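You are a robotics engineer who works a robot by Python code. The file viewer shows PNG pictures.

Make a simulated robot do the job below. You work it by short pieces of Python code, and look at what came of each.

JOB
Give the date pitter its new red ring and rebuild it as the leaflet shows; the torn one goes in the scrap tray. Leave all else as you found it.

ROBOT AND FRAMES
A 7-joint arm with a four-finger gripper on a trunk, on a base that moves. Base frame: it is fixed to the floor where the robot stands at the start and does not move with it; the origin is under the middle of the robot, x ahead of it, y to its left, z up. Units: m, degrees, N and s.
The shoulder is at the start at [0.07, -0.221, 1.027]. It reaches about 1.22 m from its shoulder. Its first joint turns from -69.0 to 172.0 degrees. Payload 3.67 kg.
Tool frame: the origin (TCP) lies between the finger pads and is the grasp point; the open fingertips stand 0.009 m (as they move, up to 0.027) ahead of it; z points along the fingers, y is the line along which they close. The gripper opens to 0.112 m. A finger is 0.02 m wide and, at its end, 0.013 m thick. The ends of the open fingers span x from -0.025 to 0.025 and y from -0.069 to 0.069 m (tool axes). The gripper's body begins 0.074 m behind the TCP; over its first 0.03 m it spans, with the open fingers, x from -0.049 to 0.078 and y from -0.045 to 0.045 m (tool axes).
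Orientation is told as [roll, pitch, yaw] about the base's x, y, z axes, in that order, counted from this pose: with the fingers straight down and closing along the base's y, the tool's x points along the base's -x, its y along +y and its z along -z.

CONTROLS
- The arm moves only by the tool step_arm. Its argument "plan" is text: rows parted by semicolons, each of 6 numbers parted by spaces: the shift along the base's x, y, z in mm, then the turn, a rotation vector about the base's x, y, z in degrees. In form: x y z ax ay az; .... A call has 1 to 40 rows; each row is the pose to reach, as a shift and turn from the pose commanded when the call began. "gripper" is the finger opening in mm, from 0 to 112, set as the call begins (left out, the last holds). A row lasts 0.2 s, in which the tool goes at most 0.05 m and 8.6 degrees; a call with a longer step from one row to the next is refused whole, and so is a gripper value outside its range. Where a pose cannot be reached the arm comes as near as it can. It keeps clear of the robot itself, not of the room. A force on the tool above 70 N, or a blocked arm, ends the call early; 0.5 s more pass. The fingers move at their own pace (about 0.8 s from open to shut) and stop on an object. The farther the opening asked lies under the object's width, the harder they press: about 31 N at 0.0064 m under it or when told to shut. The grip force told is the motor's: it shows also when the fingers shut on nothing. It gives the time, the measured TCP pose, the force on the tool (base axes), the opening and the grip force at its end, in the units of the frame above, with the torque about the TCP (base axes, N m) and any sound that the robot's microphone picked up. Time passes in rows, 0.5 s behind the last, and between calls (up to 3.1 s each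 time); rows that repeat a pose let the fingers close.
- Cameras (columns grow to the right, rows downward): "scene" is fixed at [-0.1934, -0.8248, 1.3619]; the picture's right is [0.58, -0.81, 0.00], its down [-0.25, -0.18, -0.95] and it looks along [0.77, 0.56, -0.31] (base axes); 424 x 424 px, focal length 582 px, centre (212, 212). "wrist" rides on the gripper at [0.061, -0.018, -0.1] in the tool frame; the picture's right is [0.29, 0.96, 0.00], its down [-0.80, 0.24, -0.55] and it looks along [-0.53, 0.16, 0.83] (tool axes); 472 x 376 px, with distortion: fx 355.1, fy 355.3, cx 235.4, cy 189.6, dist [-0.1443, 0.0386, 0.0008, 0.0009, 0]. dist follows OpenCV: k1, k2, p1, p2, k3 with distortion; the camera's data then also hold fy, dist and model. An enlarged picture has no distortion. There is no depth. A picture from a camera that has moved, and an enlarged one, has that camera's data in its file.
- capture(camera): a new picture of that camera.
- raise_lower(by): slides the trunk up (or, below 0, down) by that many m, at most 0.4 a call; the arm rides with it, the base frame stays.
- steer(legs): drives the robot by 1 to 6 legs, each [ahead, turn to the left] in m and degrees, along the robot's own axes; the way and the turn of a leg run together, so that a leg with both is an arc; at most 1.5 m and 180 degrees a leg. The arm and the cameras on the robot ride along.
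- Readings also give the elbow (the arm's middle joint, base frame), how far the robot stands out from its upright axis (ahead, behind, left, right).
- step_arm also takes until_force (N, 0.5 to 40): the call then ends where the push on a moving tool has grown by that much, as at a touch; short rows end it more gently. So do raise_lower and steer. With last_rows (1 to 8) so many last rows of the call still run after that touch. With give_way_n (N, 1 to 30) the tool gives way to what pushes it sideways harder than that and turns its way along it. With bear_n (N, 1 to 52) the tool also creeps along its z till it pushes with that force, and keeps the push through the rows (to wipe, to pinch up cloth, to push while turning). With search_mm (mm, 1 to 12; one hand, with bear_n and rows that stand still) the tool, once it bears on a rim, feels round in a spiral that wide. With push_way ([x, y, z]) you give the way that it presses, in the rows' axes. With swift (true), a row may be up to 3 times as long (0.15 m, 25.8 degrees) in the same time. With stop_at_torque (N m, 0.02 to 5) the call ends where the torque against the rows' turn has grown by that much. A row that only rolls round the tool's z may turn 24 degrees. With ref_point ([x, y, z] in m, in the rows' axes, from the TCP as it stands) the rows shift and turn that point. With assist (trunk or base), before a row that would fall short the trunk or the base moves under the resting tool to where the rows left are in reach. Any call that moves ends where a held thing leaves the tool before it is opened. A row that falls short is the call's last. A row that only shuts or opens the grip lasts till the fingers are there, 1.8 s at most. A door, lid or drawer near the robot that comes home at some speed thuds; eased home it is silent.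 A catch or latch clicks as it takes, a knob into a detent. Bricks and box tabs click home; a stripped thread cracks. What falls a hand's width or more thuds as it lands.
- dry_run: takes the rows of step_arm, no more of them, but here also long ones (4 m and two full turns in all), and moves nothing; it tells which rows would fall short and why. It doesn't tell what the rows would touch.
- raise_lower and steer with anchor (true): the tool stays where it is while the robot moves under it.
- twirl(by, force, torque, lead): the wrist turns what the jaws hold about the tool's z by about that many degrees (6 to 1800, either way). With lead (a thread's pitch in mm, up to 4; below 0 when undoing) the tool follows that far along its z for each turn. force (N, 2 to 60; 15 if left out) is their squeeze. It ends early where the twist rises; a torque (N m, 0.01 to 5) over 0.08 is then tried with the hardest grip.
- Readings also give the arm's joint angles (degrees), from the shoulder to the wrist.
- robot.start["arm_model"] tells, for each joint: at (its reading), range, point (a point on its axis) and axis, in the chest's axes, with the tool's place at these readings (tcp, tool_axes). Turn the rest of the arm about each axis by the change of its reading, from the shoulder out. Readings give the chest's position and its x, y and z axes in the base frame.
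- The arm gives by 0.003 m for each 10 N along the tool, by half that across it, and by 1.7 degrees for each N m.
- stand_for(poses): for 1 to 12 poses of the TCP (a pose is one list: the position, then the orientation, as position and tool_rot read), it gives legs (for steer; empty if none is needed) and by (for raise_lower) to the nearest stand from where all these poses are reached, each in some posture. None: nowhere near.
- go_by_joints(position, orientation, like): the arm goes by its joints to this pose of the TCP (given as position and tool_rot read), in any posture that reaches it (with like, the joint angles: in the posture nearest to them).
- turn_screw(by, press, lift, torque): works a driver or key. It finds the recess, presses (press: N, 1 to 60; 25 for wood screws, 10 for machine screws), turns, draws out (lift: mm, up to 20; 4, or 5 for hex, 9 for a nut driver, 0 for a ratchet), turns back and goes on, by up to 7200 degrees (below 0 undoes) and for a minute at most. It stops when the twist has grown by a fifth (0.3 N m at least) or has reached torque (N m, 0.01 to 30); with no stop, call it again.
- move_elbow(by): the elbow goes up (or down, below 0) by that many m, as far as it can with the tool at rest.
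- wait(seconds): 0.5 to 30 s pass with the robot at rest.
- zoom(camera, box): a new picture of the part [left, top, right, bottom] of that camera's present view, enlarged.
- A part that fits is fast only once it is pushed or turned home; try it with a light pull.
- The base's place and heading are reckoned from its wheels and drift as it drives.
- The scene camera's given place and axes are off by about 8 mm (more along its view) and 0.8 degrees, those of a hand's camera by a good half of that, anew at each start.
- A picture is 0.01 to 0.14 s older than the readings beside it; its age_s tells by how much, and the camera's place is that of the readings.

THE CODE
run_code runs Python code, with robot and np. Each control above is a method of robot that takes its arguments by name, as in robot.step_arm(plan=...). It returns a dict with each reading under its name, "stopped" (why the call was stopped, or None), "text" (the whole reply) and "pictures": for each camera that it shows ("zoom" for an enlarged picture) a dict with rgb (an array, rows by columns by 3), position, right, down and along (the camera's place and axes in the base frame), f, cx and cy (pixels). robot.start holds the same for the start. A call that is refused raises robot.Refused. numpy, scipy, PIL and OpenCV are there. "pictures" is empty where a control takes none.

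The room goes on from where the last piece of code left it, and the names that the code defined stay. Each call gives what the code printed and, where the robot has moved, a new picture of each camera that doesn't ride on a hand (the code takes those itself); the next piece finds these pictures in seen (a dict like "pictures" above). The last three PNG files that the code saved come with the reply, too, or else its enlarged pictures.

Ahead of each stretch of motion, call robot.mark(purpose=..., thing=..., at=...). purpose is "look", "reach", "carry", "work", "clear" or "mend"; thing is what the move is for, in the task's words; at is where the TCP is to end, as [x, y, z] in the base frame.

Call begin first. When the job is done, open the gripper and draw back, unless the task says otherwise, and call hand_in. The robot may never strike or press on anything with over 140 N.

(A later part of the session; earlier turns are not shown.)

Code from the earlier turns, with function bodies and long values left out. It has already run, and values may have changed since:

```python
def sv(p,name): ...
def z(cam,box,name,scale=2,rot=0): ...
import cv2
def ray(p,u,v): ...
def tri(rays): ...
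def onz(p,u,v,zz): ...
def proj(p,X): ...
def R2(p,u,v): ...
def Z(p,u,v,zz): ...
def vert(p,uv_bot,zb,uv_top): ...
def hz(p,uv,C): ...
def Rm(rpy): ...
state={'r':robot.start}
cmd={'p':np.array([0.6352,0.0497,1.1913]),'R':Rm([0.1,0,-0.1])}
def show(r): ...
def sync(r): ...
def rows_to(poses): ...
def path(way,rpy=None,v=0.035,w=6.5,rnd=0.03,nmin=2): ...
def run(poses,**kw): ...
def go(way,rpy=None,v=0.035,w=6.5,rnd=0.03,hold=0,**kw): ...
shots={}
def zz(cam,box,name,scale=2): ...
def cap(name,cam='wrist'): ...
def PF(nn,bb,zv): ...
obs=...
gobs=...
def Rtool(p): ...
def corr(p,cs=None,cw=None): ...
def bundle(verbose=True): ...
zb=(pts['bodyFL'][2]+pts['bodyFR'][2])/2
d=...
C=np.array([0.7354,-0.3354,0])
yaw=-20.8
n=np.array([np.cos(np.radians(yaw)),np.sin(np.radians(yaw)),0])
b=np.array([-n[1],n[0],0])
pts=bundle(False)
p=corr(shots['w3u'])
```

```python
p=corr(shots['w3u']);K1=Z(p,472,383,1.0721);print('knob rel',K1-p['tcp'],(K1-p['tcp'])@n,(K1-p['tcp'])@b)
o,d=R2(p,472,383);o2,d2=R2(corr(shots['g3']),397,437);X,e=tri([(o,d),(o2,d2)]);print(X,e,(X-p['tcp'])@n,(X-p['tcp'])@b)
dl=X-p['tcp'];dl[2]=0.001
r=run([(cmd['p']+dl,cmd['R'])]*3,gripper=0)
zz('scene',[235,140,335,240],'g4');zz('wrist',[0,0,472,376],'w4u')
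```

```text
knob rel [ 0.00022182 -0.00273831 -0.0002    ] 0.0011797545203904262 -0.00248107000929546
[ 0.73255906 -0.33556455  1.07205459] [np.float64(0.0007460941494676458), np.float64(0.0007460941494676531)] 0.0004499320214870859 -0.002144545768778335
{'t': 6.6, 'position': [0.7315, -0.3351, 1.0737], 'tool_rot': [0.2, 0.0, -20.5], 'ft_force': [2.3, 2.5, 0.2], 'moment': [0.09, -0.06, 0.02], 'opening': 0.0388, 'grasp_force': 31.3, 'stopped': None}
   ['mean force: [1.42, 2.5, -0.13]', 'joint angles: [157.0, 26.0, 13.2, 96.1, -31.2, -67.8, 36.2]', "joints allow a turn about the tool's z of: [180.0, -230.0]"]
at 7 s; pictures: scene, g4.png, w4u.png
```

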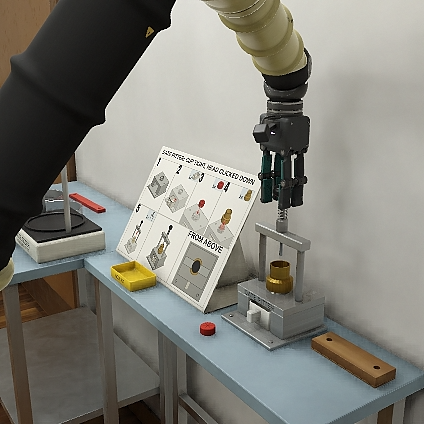

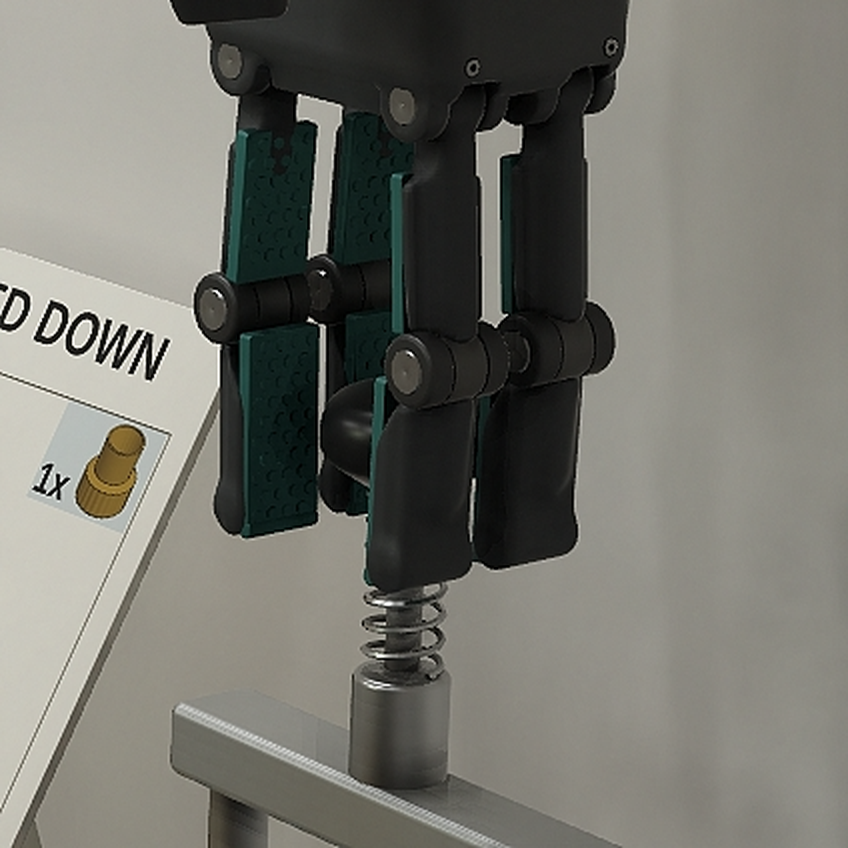

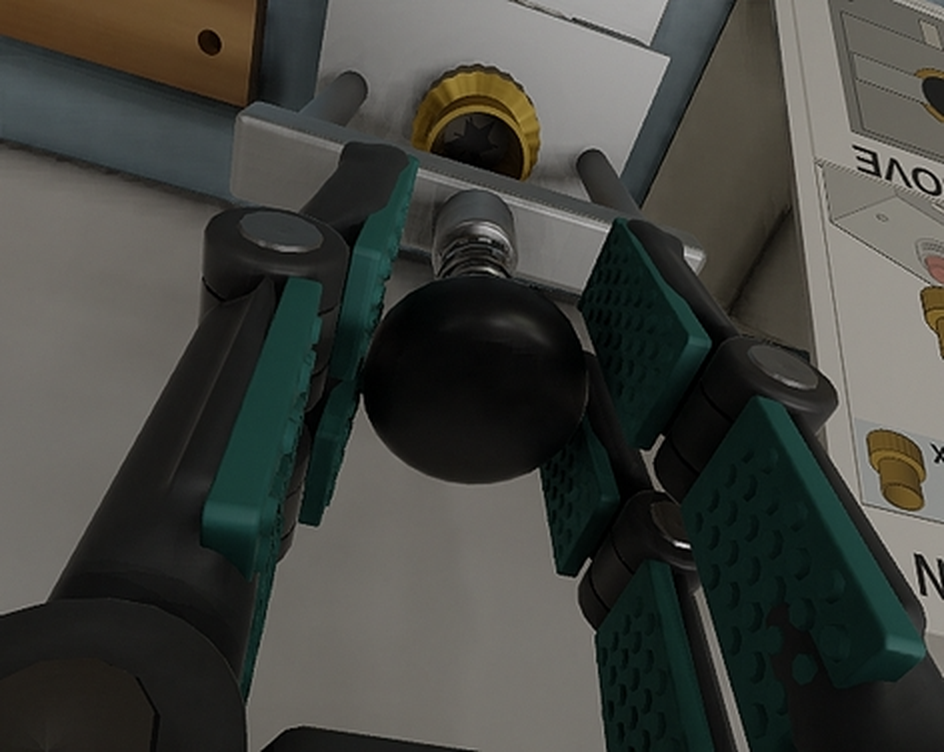

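```python
def toolray(p,u,v):
    q=corr(p);o,d=R2(q,u,v);Rt=Rtool(p);return Rt.T@(o-p['tcp']),Rt.T@d
def onx(p,u,v,x):
    o,d=toolray(p,u,v);return (o+d*(x-o[0])/d[0]).round(4)
for s,L,Rr in[('w1u',(165,118),(838,311)),('w2u',(326,139),(698,249)),('w3u',(362,146),(667,237)),('w4u',(418,160),(617,218))]:
    print(s,onx(shots[s],*L,0.025),onx(shots[s],*Rr,0.025))
print(onx(shots['w3u'],472,383,0),onx(shots['w4u'],475,380,0))
zz('wrist',[160,50,360,210],'w4z')
```

```text
w1u [ 0.025  -0.0575  0.0099] [0.025  0.0591 0.0097]
w2u [ 0.025  -0.0344  0.0242] [0.025  0.038  0.0235]
w3u [ 0.025  -0.031   0.0284] [0.025  0.0296 0.0272]
w4u [ 0.025  -0.0194  0.0224] [0.025  0.0188 0.023 ]
[ 0.     -0.0028 -0.0016] [ 0.     -0.0015 -0.0043]
at 7 s; pictures: w4z.png
```

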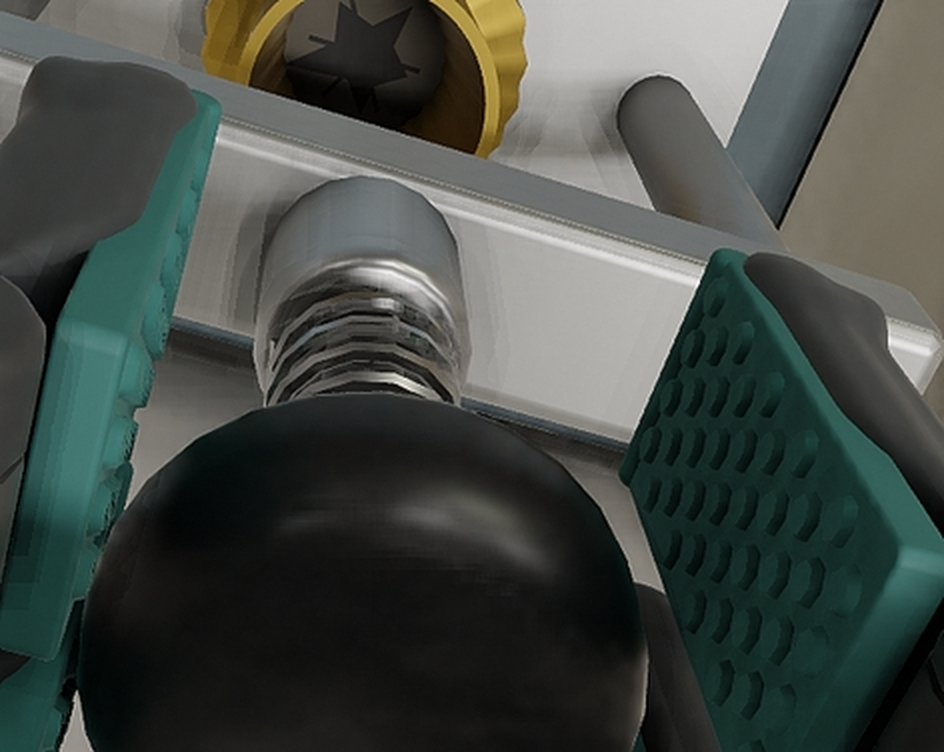

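```python
robot.mark(purpose='work',thing='head of the date pitter',at=list(PF(0,0,1.104)))
p0=cmd['p'].copy()+b*0.0008;print(p0)
headgrip=p0.copy()
r=run([(p0+[0,0,h/1000],cmd['R']) for h in[1,3,5,7,9,11,13,16,19,23,27,30]],until_force=40)
zz('scene',[235,205,335,305],'g5');zz('wrist',[0,0,472,376],'w5u')
```

```text
[ 0.73534315 -0.33681669  1.075     ]
{'t': 9.5, 'position': [0.7347, -0.3357, 1.1045], 'tool_rot': [0.0, 0.0, -20.6], 'ft_force': [0.0, -0.3, -3.6], 'moment': [0.0, 0.01, -0.01], 'opening': 0.0388, 'grasp_force': 30.9, 'stopped': None}
   ['joint angles: [157.9, 25.6, 14.0, 93.8, -30.4, -71.1, 35.7]', "joints allow a turn about the tool's z of: [180.0, -230.0]", 'heard: pop']
at 10 s; pictures: scene, g5.png, w5u.png
```

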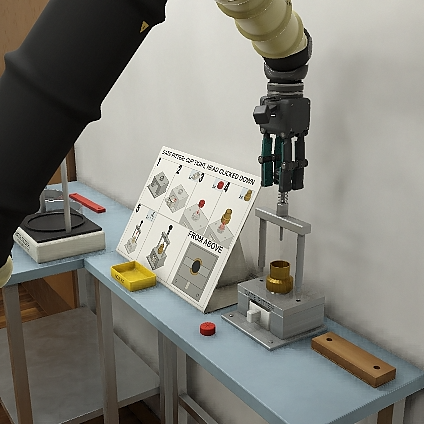

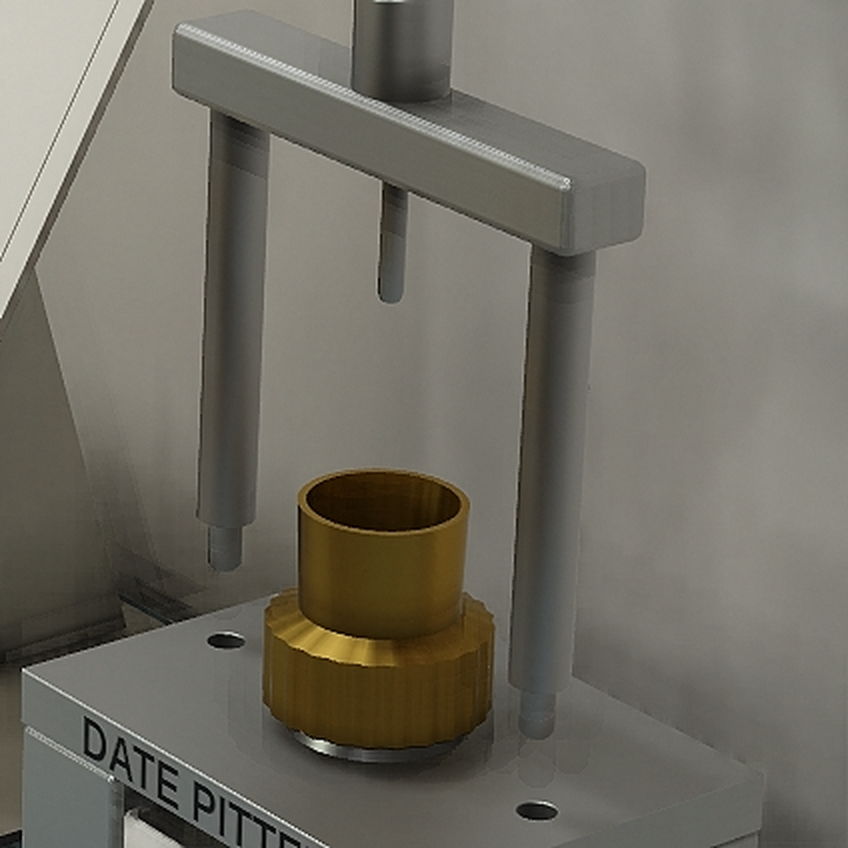

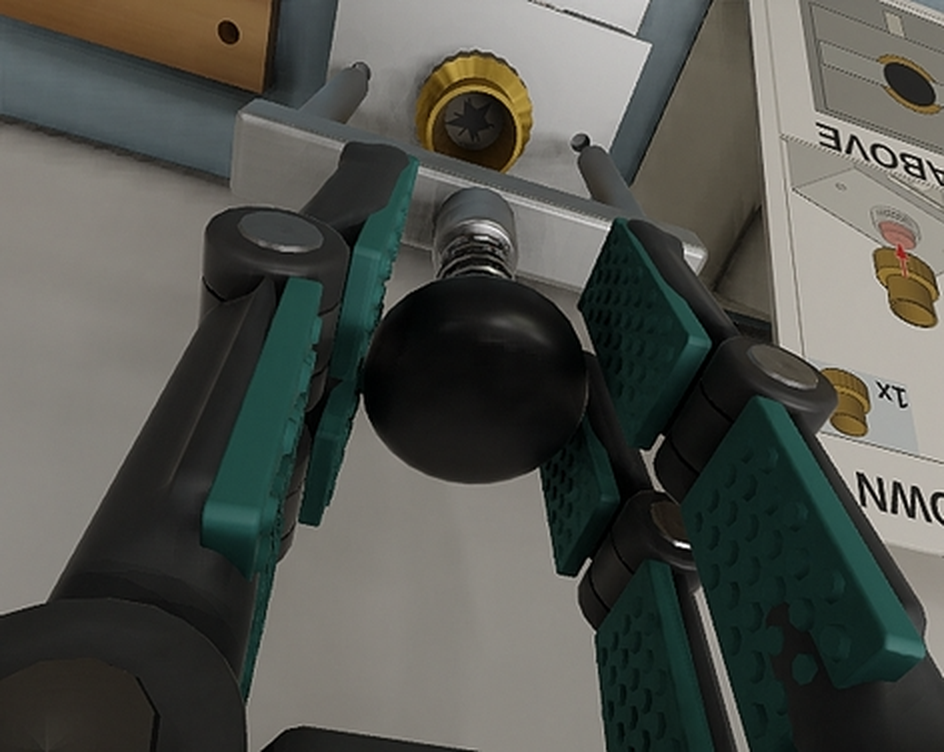

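```python
zz('wrist',[150,10,330,110],'w5z');zz('scene',[250,255,320,325],'g5z')
```

```text
at 10 s; pictures: w5z.png, g5z.png
```

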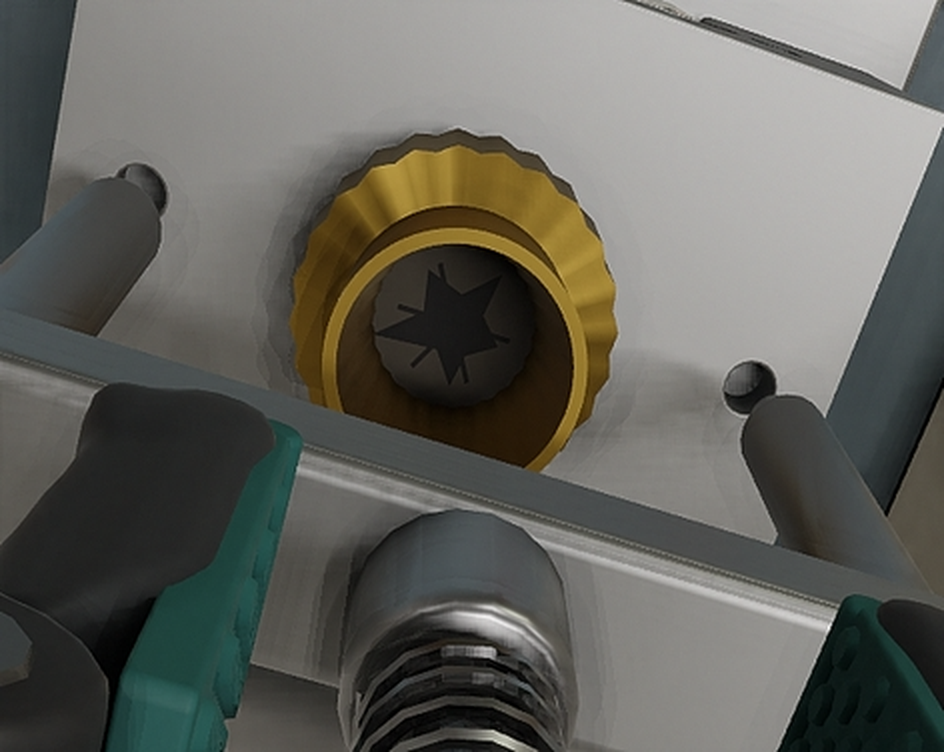

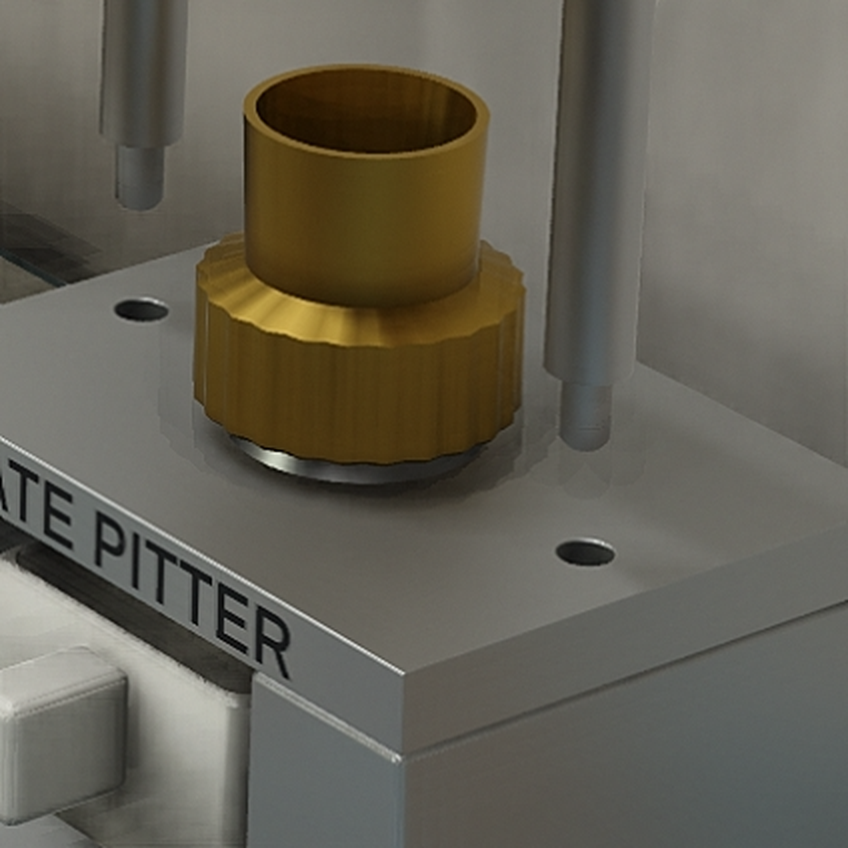

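```python
obs['bh1']=[('g5z',141,310),('w5z',750,387),('g5',226,640)];obs['bh2']=[('g5z',585,552),('w5z',141,189),('g5',537,811)]
obs['bodyFR'].append(('g5z',404,675));obs['cuptop']+= [('g5z',367,111),('w5z',455,356)]
obs['h1'].append(('w5u',228,32));obs['bodyFL'].append(('w5u',651,44))
obs['knob']=obs['knob'][:4]
pts=bundle(False)
def ang(d): return np.degrees(np.arctan(-d[0]/d[1]))
def pair(A,B,nm=''):
    print(nm,((A+B)/2).round(4),'len',np.linalg.norm(A-B).round(4),'yaw',ang(A-B).round(2),'dz',(A-B)[2].round(4));return (A+B)/2
BH=pair(pts['bh1'],pts['bh2'],'body holes');HH=pair(pts['h1'],pts['h2'],'rest holes');print(pts['cuptop'])
def T2(*a): return tri([R2(corr(shots[s]),u,v) for s,u,v in a])
A,e1=T2(('g5z',142,135),('w5z',783,436));B,e2=T2(('g5z',589,368),('w5z',121,219));PM=pair(A,B,'posts');print(e1,e2)
headrel=PM-cmd['p'];print(headrel,cmd['p'])
tgt=HH-headrel+[0,0,0.025];print(tgt)
robot.mark(purpose='carry',thing='head of the date pitter',at=list(HH-headrel))
top=1.165
r=go([[*cmd['p'][:2],top],[*tgt[:2],top],tgt],v=0.03,rnd=0.025)
zz('scene',[315,305,395,385],'g6');zz('wrist',[150,10,330,110],'w6z')
```

```text
scene [11.5  0.2  2.2] [ 0.32 -0.07 -0.5 ] wrist [-3.1 -0.4  6.8] [-0.08 -0.15  0.45] [0.0087 0.0567 1.0047] cost 40.90788106760664
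sd [2.3 1.6 3.1 1.5 2.9 1.9 0.4 0.3 1.2 2.2 2.8 1.5 1.  0.3 7.7]
big [(('cuptop', 'w5z'), array([-1.2,  2.1])), (('tip', 'g0'), array([2.4, 0. ])), (('tip', 'g0'), array([ 2.3, -0.1]))]
D [[ 0.6 -0.  -0.   1.9 -0.3  0.6]
 [-0.2  0.1  0.1 -0.5  0.4 -0.2]
 [-0.7  0.2  0.1 -1.3 -0.1 -0.6]
 [-0.   0.3 -0.5  1.1 -0.4 -0.1]
 [ 0.3 -0.7  0.3 -1.3  0.2  0.4]]
body holes [ 0.7355 -0.3347  0.8716] len 0.1098 yaw -21.06 dz -0.0006
rest holes [ 0.6784 -0.5109  0.8229] len 0.1094 yaw -20.79 dz -0.0006
[ 0.7342493  -0.33512873  0.92698116]
posts [ 0.7357 -0.3332  0.9024] len 0.1095 yaw -21.23 dz 0.0
[np.float64(0.00031792846206232095), np.float64(0.00031792846206232073)] [np.float64(0.0008838821182175683), np.float64(0.0008838821182176234)]
[ 0.00033254  0.00358426 -0.20255037] [ 0.73534315 -0.33681669  1.105     ]
[ 0.6780374  -0.51451695  1.05049369]
{'t': 13.6, 'position': [0.6769, -0.5133, 1.0507], 'tool_rot': [0.0, 0.0, -20.6], 'ft_force': [-0.4, 0.3, -2.6], 'moment': [0.03, 0.0, -0.03], 'opening': 0.0388, 'grasp_force': 30.8, 'stopped': None}
   ['joint angles: [164.2, 38.8, 2.7, 97.4, -40.8, -70.3, 27.7]', "joints allow a turn about the tool's z of: [210.0, -210.0]"]
at 14 s; pictures: scene, g6.png, w6z.png
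```

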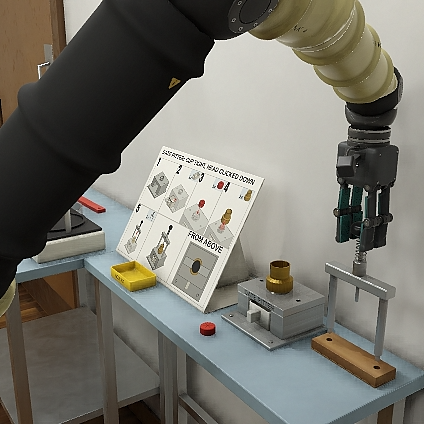

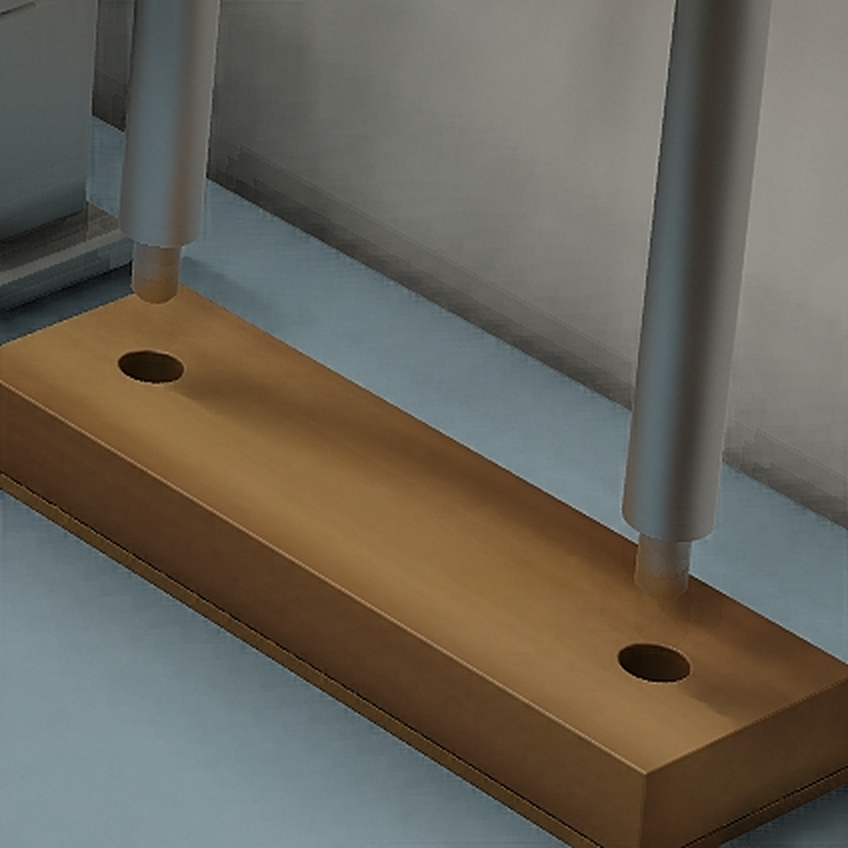

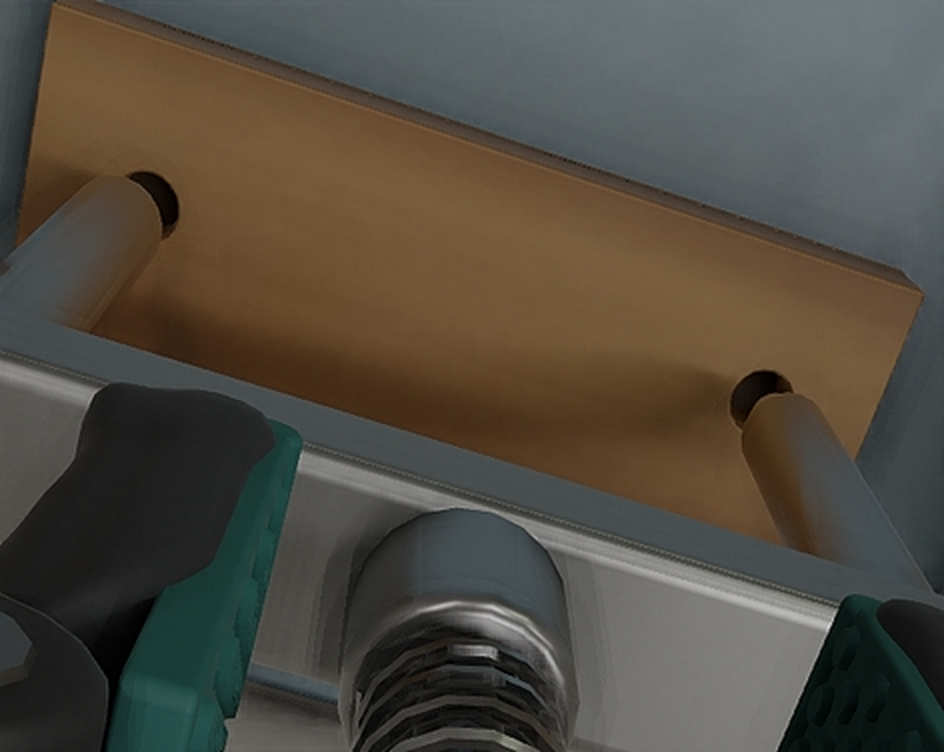

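```python
def offs(posts,holes):
    P=[T2(*a)[0] for a in posts];H=[T2(*a)[0] for a in holes]
    for p_,h_ in zip(P,H):d=h_-p_;print('hole-post n,b,z mm',(np.array([d@n,d@b,d[2]])*1e3).round(2))
    return np.mean(H,0)-np.mean(P,0),ang(H[0]-H[1])-ang(P[0]-P[1])
d,dy=offs([[('g6',159,231),('w6z',783,434)],[('g6',669,518),('w6z',121,217)]],[[('g6',151,367),('w6z',762,401)],[('g6',654,663),('w6z',146,205)]]);print(d,dy)
```

```text
hole-post n,b,z mm [  1.15   0.97 -26.72]
hole-post n,b,z mm [  1.78   0.87 -26.77]
[ 0.0017011   0.00034155 -0.02674552] 0.3298467538246257
at 14 s; pictures: none, as the robot has not moved
```

```python
p0=cmd['p']+[d[0],d[1],0];Rh=Rm([0,0,0.3])*cmd['R']
r=run([(p0+[0,0,-h/1000],Rh) for h in[3,7,11,14,17,20,23,25,26.5,27.5,28.5,29.5]],until_force=4)
zz('scene',[315,305,395,385],'g7');zz('wrist',[150,10,330,110],'w7z')
```

```text
{'t': 16.8, 'position': [0.6781, -0.513, 1.0245], 'tool_rot': [-0.1, 0.0, -20.6], 'ft_force': [-0.4, 0.2, -1.4], 'moment': [-0.03, -0.02, 0.0], 'opening': 0.0388, 'grasp_force': 30.6, 'stopped': "stopped in row 12: the force on the tool changed by as much as was asked; the commanded pose now lies on the row's line, as far along as the tool got"}
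   ['joint angles: [162.8, 39.0, 1.9, 98.5, -41.4, -67.5, 28.0]', "joints allow a turn about the tool's z of: [220.0, -210.0]", "stopped in row 12: the force on the tool changed by as much as was asked; the commanded pose now lies on the row's line, as far along as the tool got"]
at 17 s; pictures: scene, g7.png, w7z.png
```

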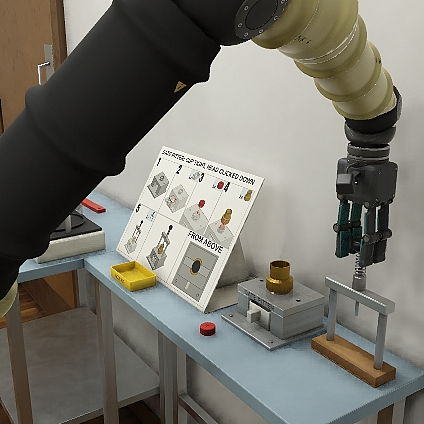

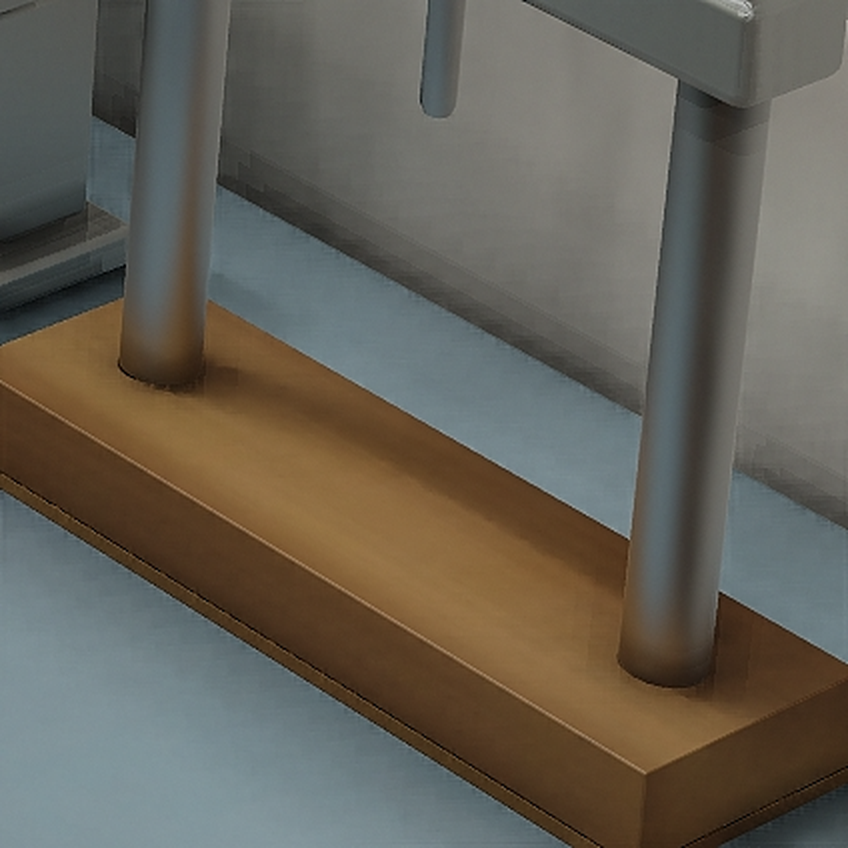

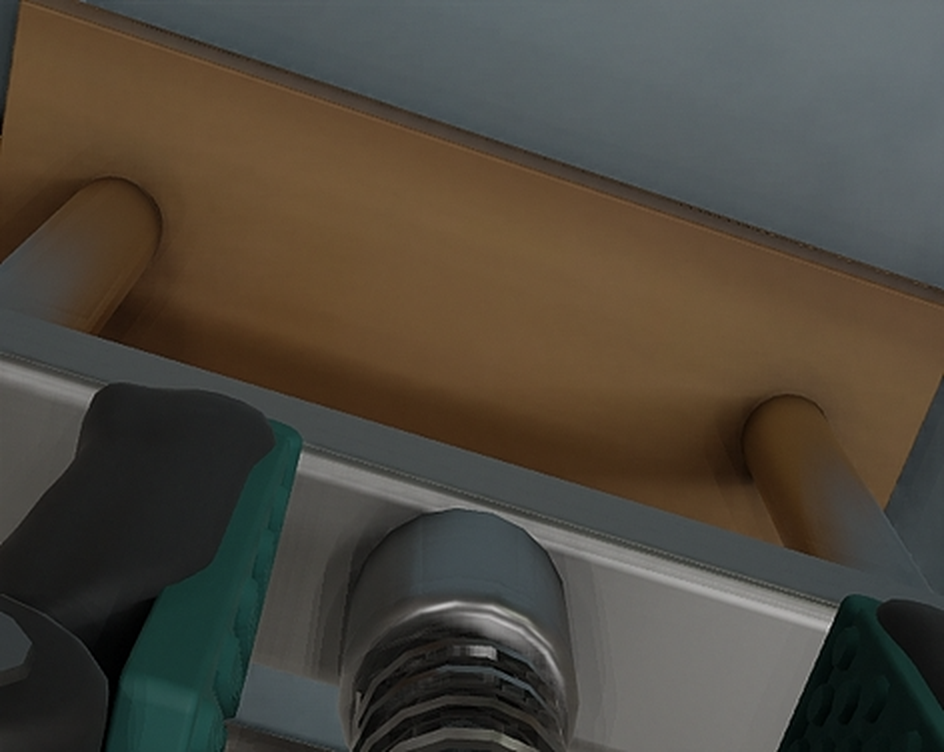

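```python
restgrip=p0+[0,0,-0.0265];restR=Rh;print(restgrip)
cmd['p']=restgrip.copy();cmd['R']=Rh
zz('scene',[0,260,230,424],'wall1');zz('scene',[0,0,200,220],'wall2');zz('scene',[325,60,424,200],'g7b')
```

```text
[ 0.6797385  -0.5141754   1.02399369]
at 17 s; pictures: wall1.png, wall2.png, g7b.png
```

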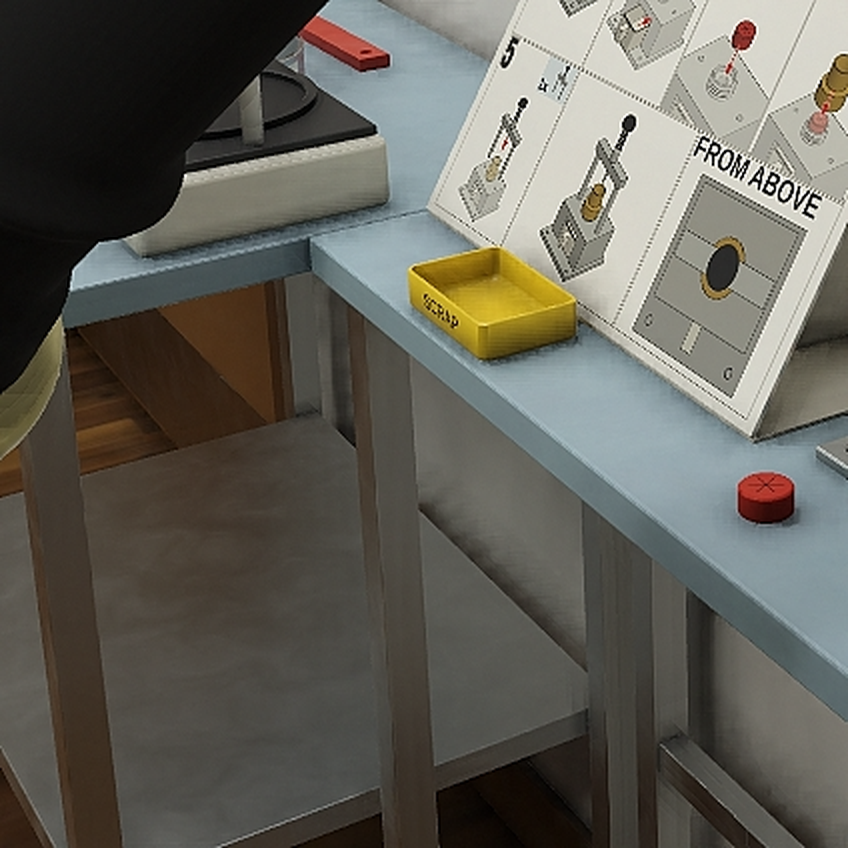

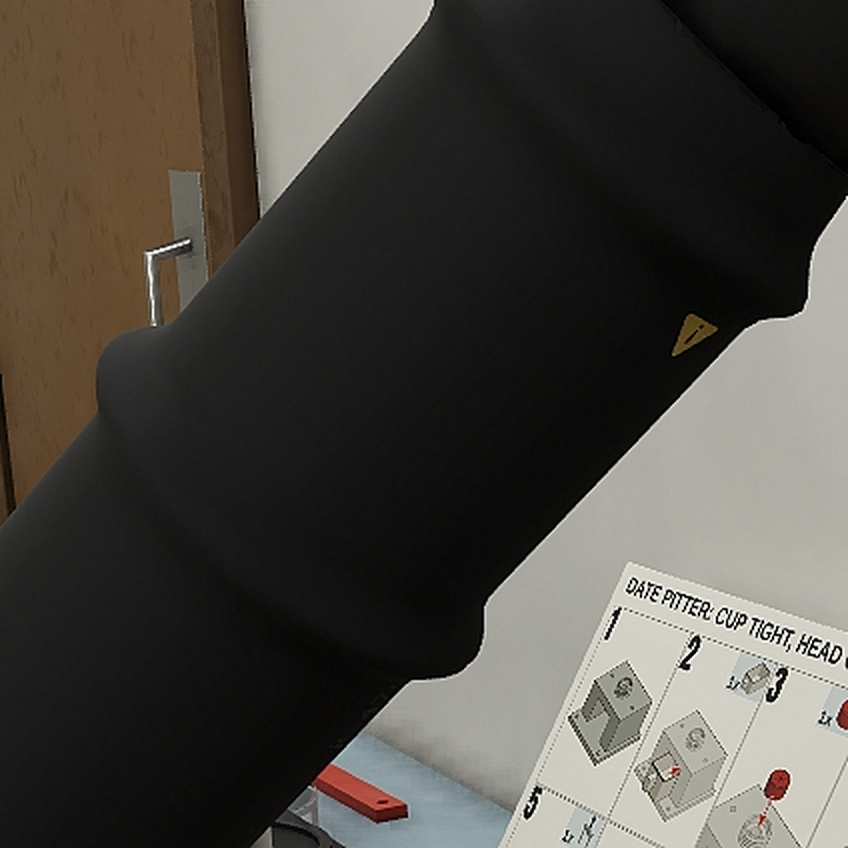

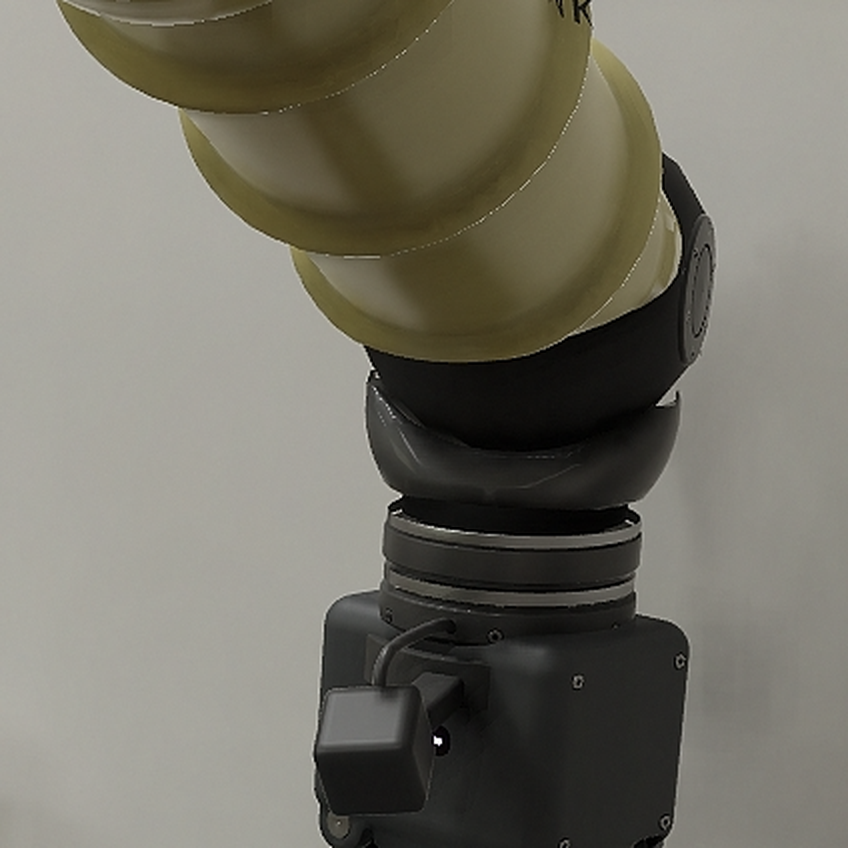

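```python
p=corr(shots['wall1'])
for q in[(468,778),(556,846)]:
    X=Z(p,*q,0);print(X.round(3),((X-C)@n).round(3),((X-C)@b).round(3))
p=corr(shots['pC'])
for q in[(183,45),(848,408)]:
    X=Z(p,*q,0.803);print('table back',((X-C)@n).round(3))
print('leaflet',[(k,((pts[k]-C)@n).round(3),((pts[k]-C)@b).round(3),pts[k][2].round(3)) for k in('leafr','leaftl','ring')])
# camera housing corners
for a,c in[((131,160),(25,172)),((172,259),(76,269)),((148,99),(57,104))]:
    X,e=tri([toolray(shots['g0'],*a),toolray(shots['g1'],*c)]);print(X.round(4),np.hypot(*X[:2]).round(4),np.round(e,4))
```

```text
[1.155 0.519 0.   ] 0.089 0.947
[1.126 0.374 0.   ] 0.113 0.802
table back 0.092
table back 0.093
leaflet [('leafr', np.float64(-0.105), np.float64(0.11), np.float64(0.807)), ('leaftl', np.float64(0.046), np.float64(0.53), np.float64(1.064)), ('ring', np.float64(-0.138), np.float64(0.045), np.float64(0.818))]
[ 0.0791 -0.0099 -0.1172] 0.0797 [0.0002 0.0002]
[ 0.0652 -0.0033 -0.0975] 0.0653 [0. 0.]
[ 0.0676 -0.0027 -0.1285] 0.0677 [0.0003 0.0003]
at 17 s; pictures: none, as the robot has not moved
```

```python
robot.mark(purpose='clear',thing='head of the date pitter',at=list(cmd['p']+[0,0,0.06]))
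r=run([(cmd['p'],cmd['R'])],gripper=68)
cupc=np.array([0.7350,-0.3350,0]);
OFF=np.array([0.0013,-0.0006,0.0])  # commanded minus true, from readings so far
robot.mark(purpose='reach',thing='cup',at=[0.735,-0.335,0.9065])
r=go([[*cmd['p'][:2],1.085],[*(cupc+OFF-0.07*b)[:2],1.085],[*(cupc+OFF)[:2],1.03],[*(cupc+OFF)[:2],0.965]],[0,0,yaw],v=0.035,rnd=0.025)
zz('scene',[235,205,335,305],'g8');zz('wrist',[130,40,330,200],'w8z');zz('scene',[290,210,424,390],'s8')
```

```text
{'t': 17.8, 'position': [0.6776, -0.5128, 1.024], 'tool_rot': [0.0, 0.0, -20.6], 'ft_force': [-0.4, 0.3, 0.3], 'moment': [0.0, 0.0, -0.01], 'opening': 0.0677, 'grasp_force': 0.1, 'stopped': None}
   ['mean force: [0.24, 0.21, 0.14]', 'joint angles: [162.8, 39.0, 1.9, 98.6, -41.4, -67.4, 28.0]', "joints allow a turn about the tool's z of: [220.0, -210.0]"]
{'t': 20.9, 'position': [0.735, -0.3348, 0.9646], 'tool_rot': [0.0, 0.0, -20.6], 'ft_force': [-0.4, -0.8, -0.1], 'moment': [0.03, -0.04, 0.02], 'opening': 0.0677, 'grasp_force': 0.1, 'stopped': None}
   ['joint angles: [150.7, 26.8, 12.0, 101.0, -35.3, -57.5, 39.2]', "joints allow a turn about the tool's z of: [180.0, -230.0]"]
at 21 s; pictures: scene, g8.png, w8z.png, s8.png
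```

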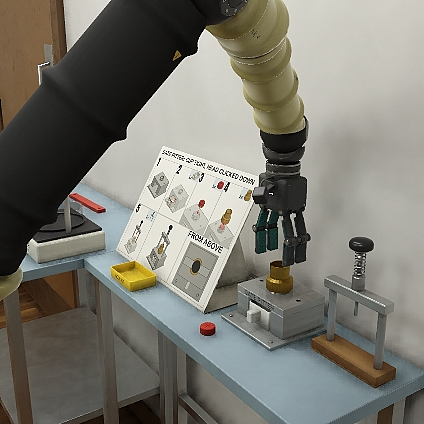

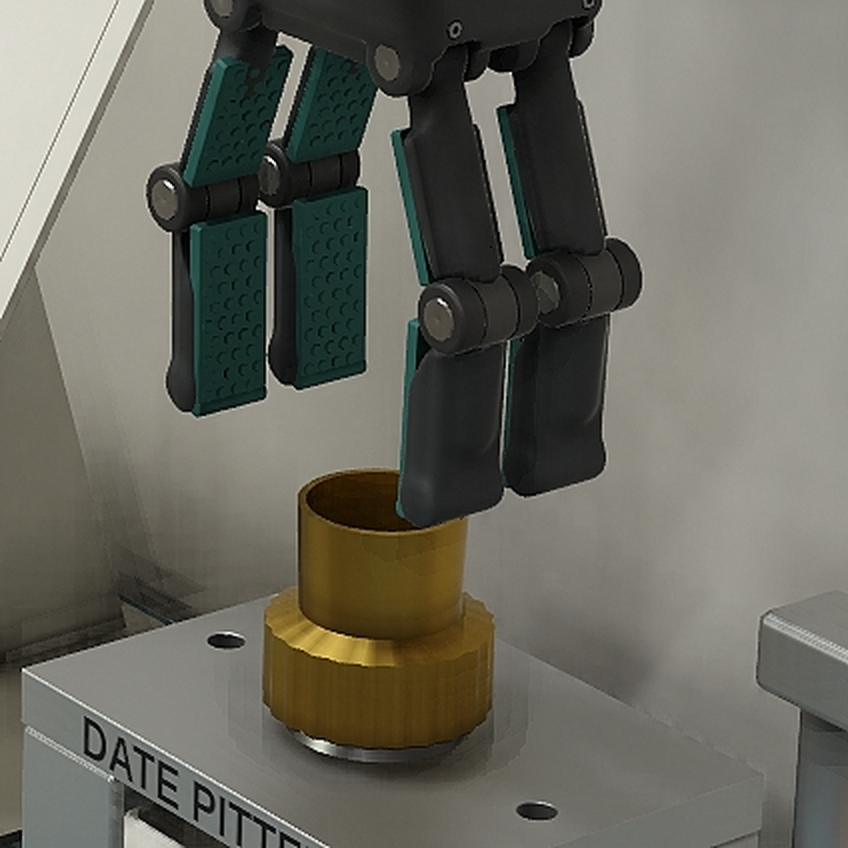

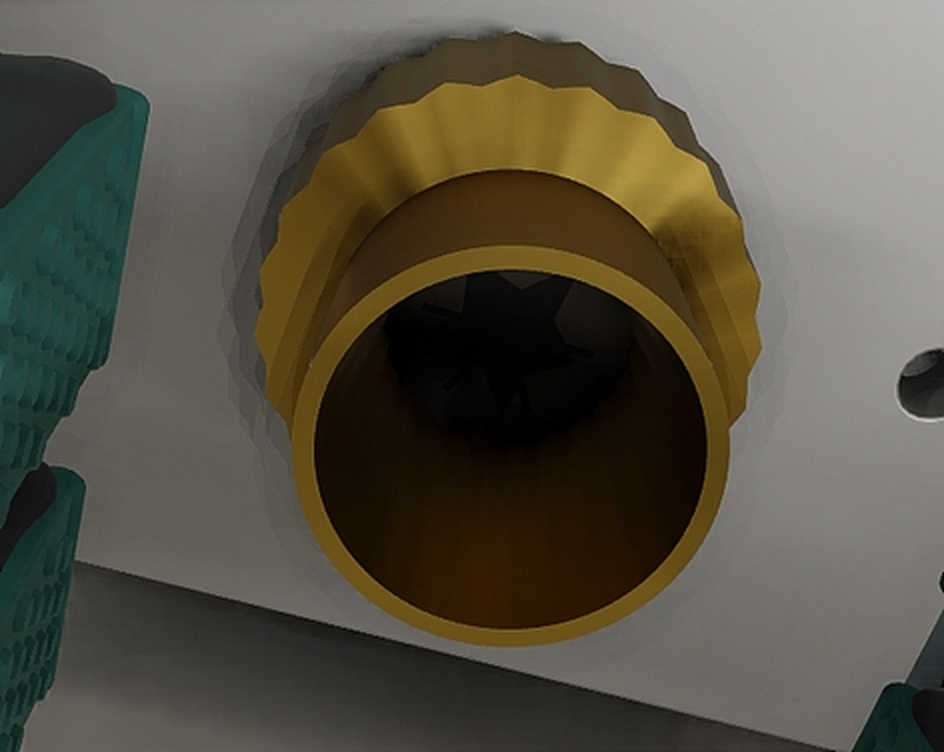

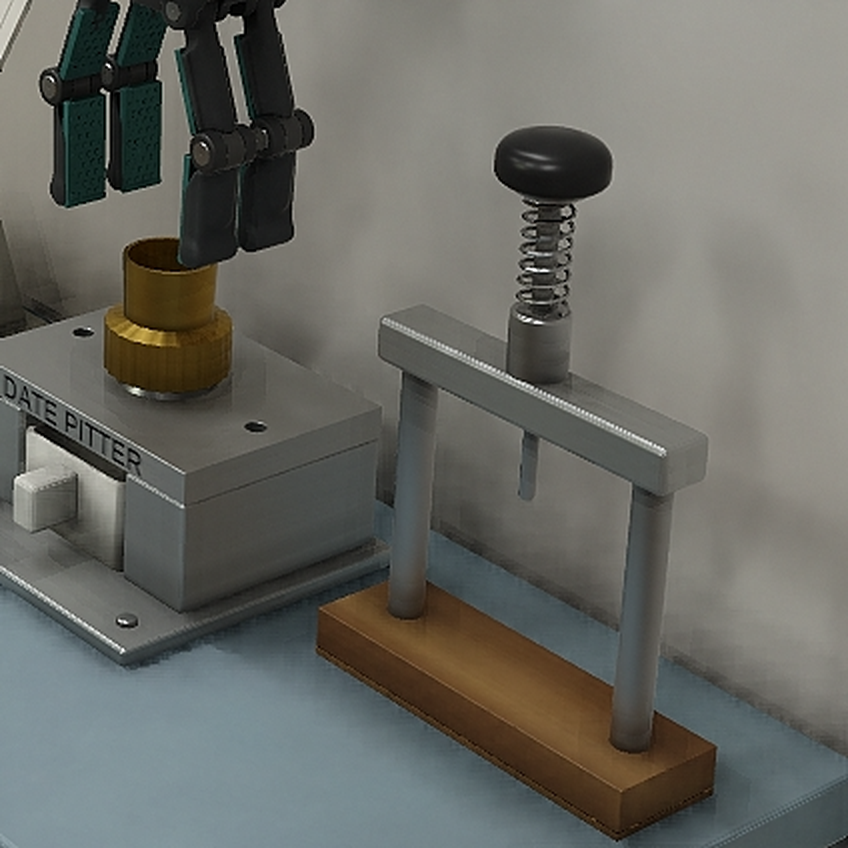

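```python
def circ(s,uvs,zv):
    P=np.array([Z(corr(shots[s]),*q,zv)[:2] for q in uvs]);A=np.c_[2*P,np.ones(len(P))];x=np.linalg.lstsq(A,(P**2).sum(1),rcond=None)[0]
    rr=np.sqrt(x[2]+x[0]**2+x[1]**2);return np.r_[x[:2],zv],rr,np.abs(np.linalg.norm(P-x[:2],axis=1)-rr).max()
def edgefit(s,c0,r0,sign=0,win=8,arc=(0,360)):
    # refine a level circle against image edges; returns sub-pixel edge points
    p=corr(shots[s]);im=cv2.resize(shots[s]['rgb'],None,fx=2,fy=2,interpolation=cv2.INTER_CUBIC).astype(float);im=cv2.GaussianBlur(im,(0,0),1.2)
    from scipy.ndimage import map_coordinates
    out=[]
    for a in np.radians(np.arange(arc[0],arc[1],4)):
        e=np.array([np.cos(a),np.sin(a),0]);u=proj(p,c0+r0*e)*2;w=proj(p,c0+r0*1.01*e)*2-u;w/=np.linalg.norm(w)
        ts=np.arange(-win,win+.01,.25);P=u[None]+ts[:,None]*w[None]
        v=np.array([map_coordinates(im[...,k],[P[:,1]-.5,P[:,0]-.5],order=1) for k in range(3)]);g=np.linalg.norm(np.gradient(v,axis=1),axis=0)
        out.append(P[np.argmax(g)])
    return out
for zv in(0.925,0.927,0.929):
    c,rr,e=circ('w8z',[(314,446),(707,446),(511,270),(511,629)],zv);print(c,rr,e)
    c,rr,e=circ('w8z',edgefit('w8z',c,rr),zv);print('  ',c,rr,e,c-shots['w8z']['tcp'])
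    print('  scene',circ('g5z',[(258,111),(476,111),(367,70),(367,153)],zv))
cc=np.array([0.735,-0.335,0])
p=corr(shots['g5z'])
for nm,uv,rad in[('knurl bottom',(360,463),.026),('knurl top',(361,346),.026),('barrel bottom',(363,307),.019),('rim',(366,158),.019),('neck bottom',(356,483),.022)]:
    o,d=R2(p,*uv);h=d[:2]/np.linalg.norm(d[:2]);print(nm,hz(p,uv,cc-np.r_[h,0]*rad))
```

```text
[ 0.73576554 -0.33412751  0.925     ] 0.01780836276283057 4.7075230225571835e-05
   [ 0.73577012 -0.33410874  0.925     ] 0.017826555359570385 6.318008389262844e-05 [ 0.00077012  0.00069126 -0.0396    ]
  scene (array([ 0.73857844, -0.33331314,  0.925     ]), np.float64(0.017093079159076027), np.float64(0.00019030439277017627))
[ 0.73482919 -0.33407566  0.927     ] 0.01754256819696811 4.6372619848182584e-05
   [ 0.73483371 -0.33405718  0.927     ] 0.017560489264335382 6.223710426834367e-05 [-0.00016629  0.00074282 -0.0376    ]
  scene (array([ 0.73438522, -0.33555089,  0.927     ]), np.float64(0.017015215945007905), np.float64(0.00018943750905749818))
[ 0.73389285 -0.33402381  0.929     ] 0.017276773631106777 4.5670009475414636e-05
   [ 0.7338973  -0.33400561  0.929     ] 0.017294423169102322 6.129412464423584e-05 [-0.0011027   0.00079439 -0.0356    ]
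  scene (array([ 0.730192  , -0.33778865,  0.929     ]), np.float64(0.016937352730957575), np.float64(0.00018857062536175445))
knurl bottom (array([ 0.7125, -0.3481,  0.878 ]), np.float64(0.000157))
knurl top (array([ 0.7123, -0.3477,  0.898 ]), np.float64(0.000156))
barrel bottom (array([ 0.7185, -0.3445,  0.9015]), np.float64(0.000157))
rim (array([ 0.7184, -0.3442,  0.9267]), np.float64(0.000156))
neck bottom (array([ 0.7158, -0.3458,  0.8725]), np.float64(0.000158))
at 21 s; pictures: none, as the robot has not moved
```

```python
cupgrip=np.r_[cmd['p'][:2]+[-0.0001,0.0003],0.9068]
r=go([cupgrip],v=0.03)
robot.mark(purpose='work',thing='cup',at=[0.735,-0.335,0.91])
r=robot.twirl(by=-360,force=30,torque=1.2,lead=-3);state['r']=r;show(r)
zz('scene',[235,225,335,325],'g9');zz('wrist',[0,0,472,376],'w9u')
```

```text
{'t': 21.9, 'position': [0.7373, -0.3341, 0.9089], 'tool_rot': [-0.1, 0.0, -20.6], 'ft_force': [0.4, 0.7, -0.2], 'moment': [-0.06, -0.03, -0.02], 'opening': 0.0677, 'grasp_force': 0.0, 'stopped': None}
   ['joint angles: [146.9, 26.4, 11.2, 102.4, -36.7, -52.2, 40.2]', "joints allow a turn about the tool's z of: [190.0, -230.0]"]
{'t': 43.8, 'position': [0.7364, -0.3345, 0.911], 'tool_rot': [-0.2, 0.3, 159.5], 'ft_force': [-0.4, -0.2, -0.9], 'moment': [0.03, 0.0, -0.02], 'opening': 0.0745, 'grasp_force': 0.0, 'stopped': None}
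   ['mean force: [0.1, -0.06, -0.27]', 'joint angles: [140.0, 42.7, 30.6, 102.7, -58.1, -65.7, -125.3]', 'fingers rolled: -360.0', 'strokes: 3']
at 44 s; pictures: scene, g9.png, w9u.png
```

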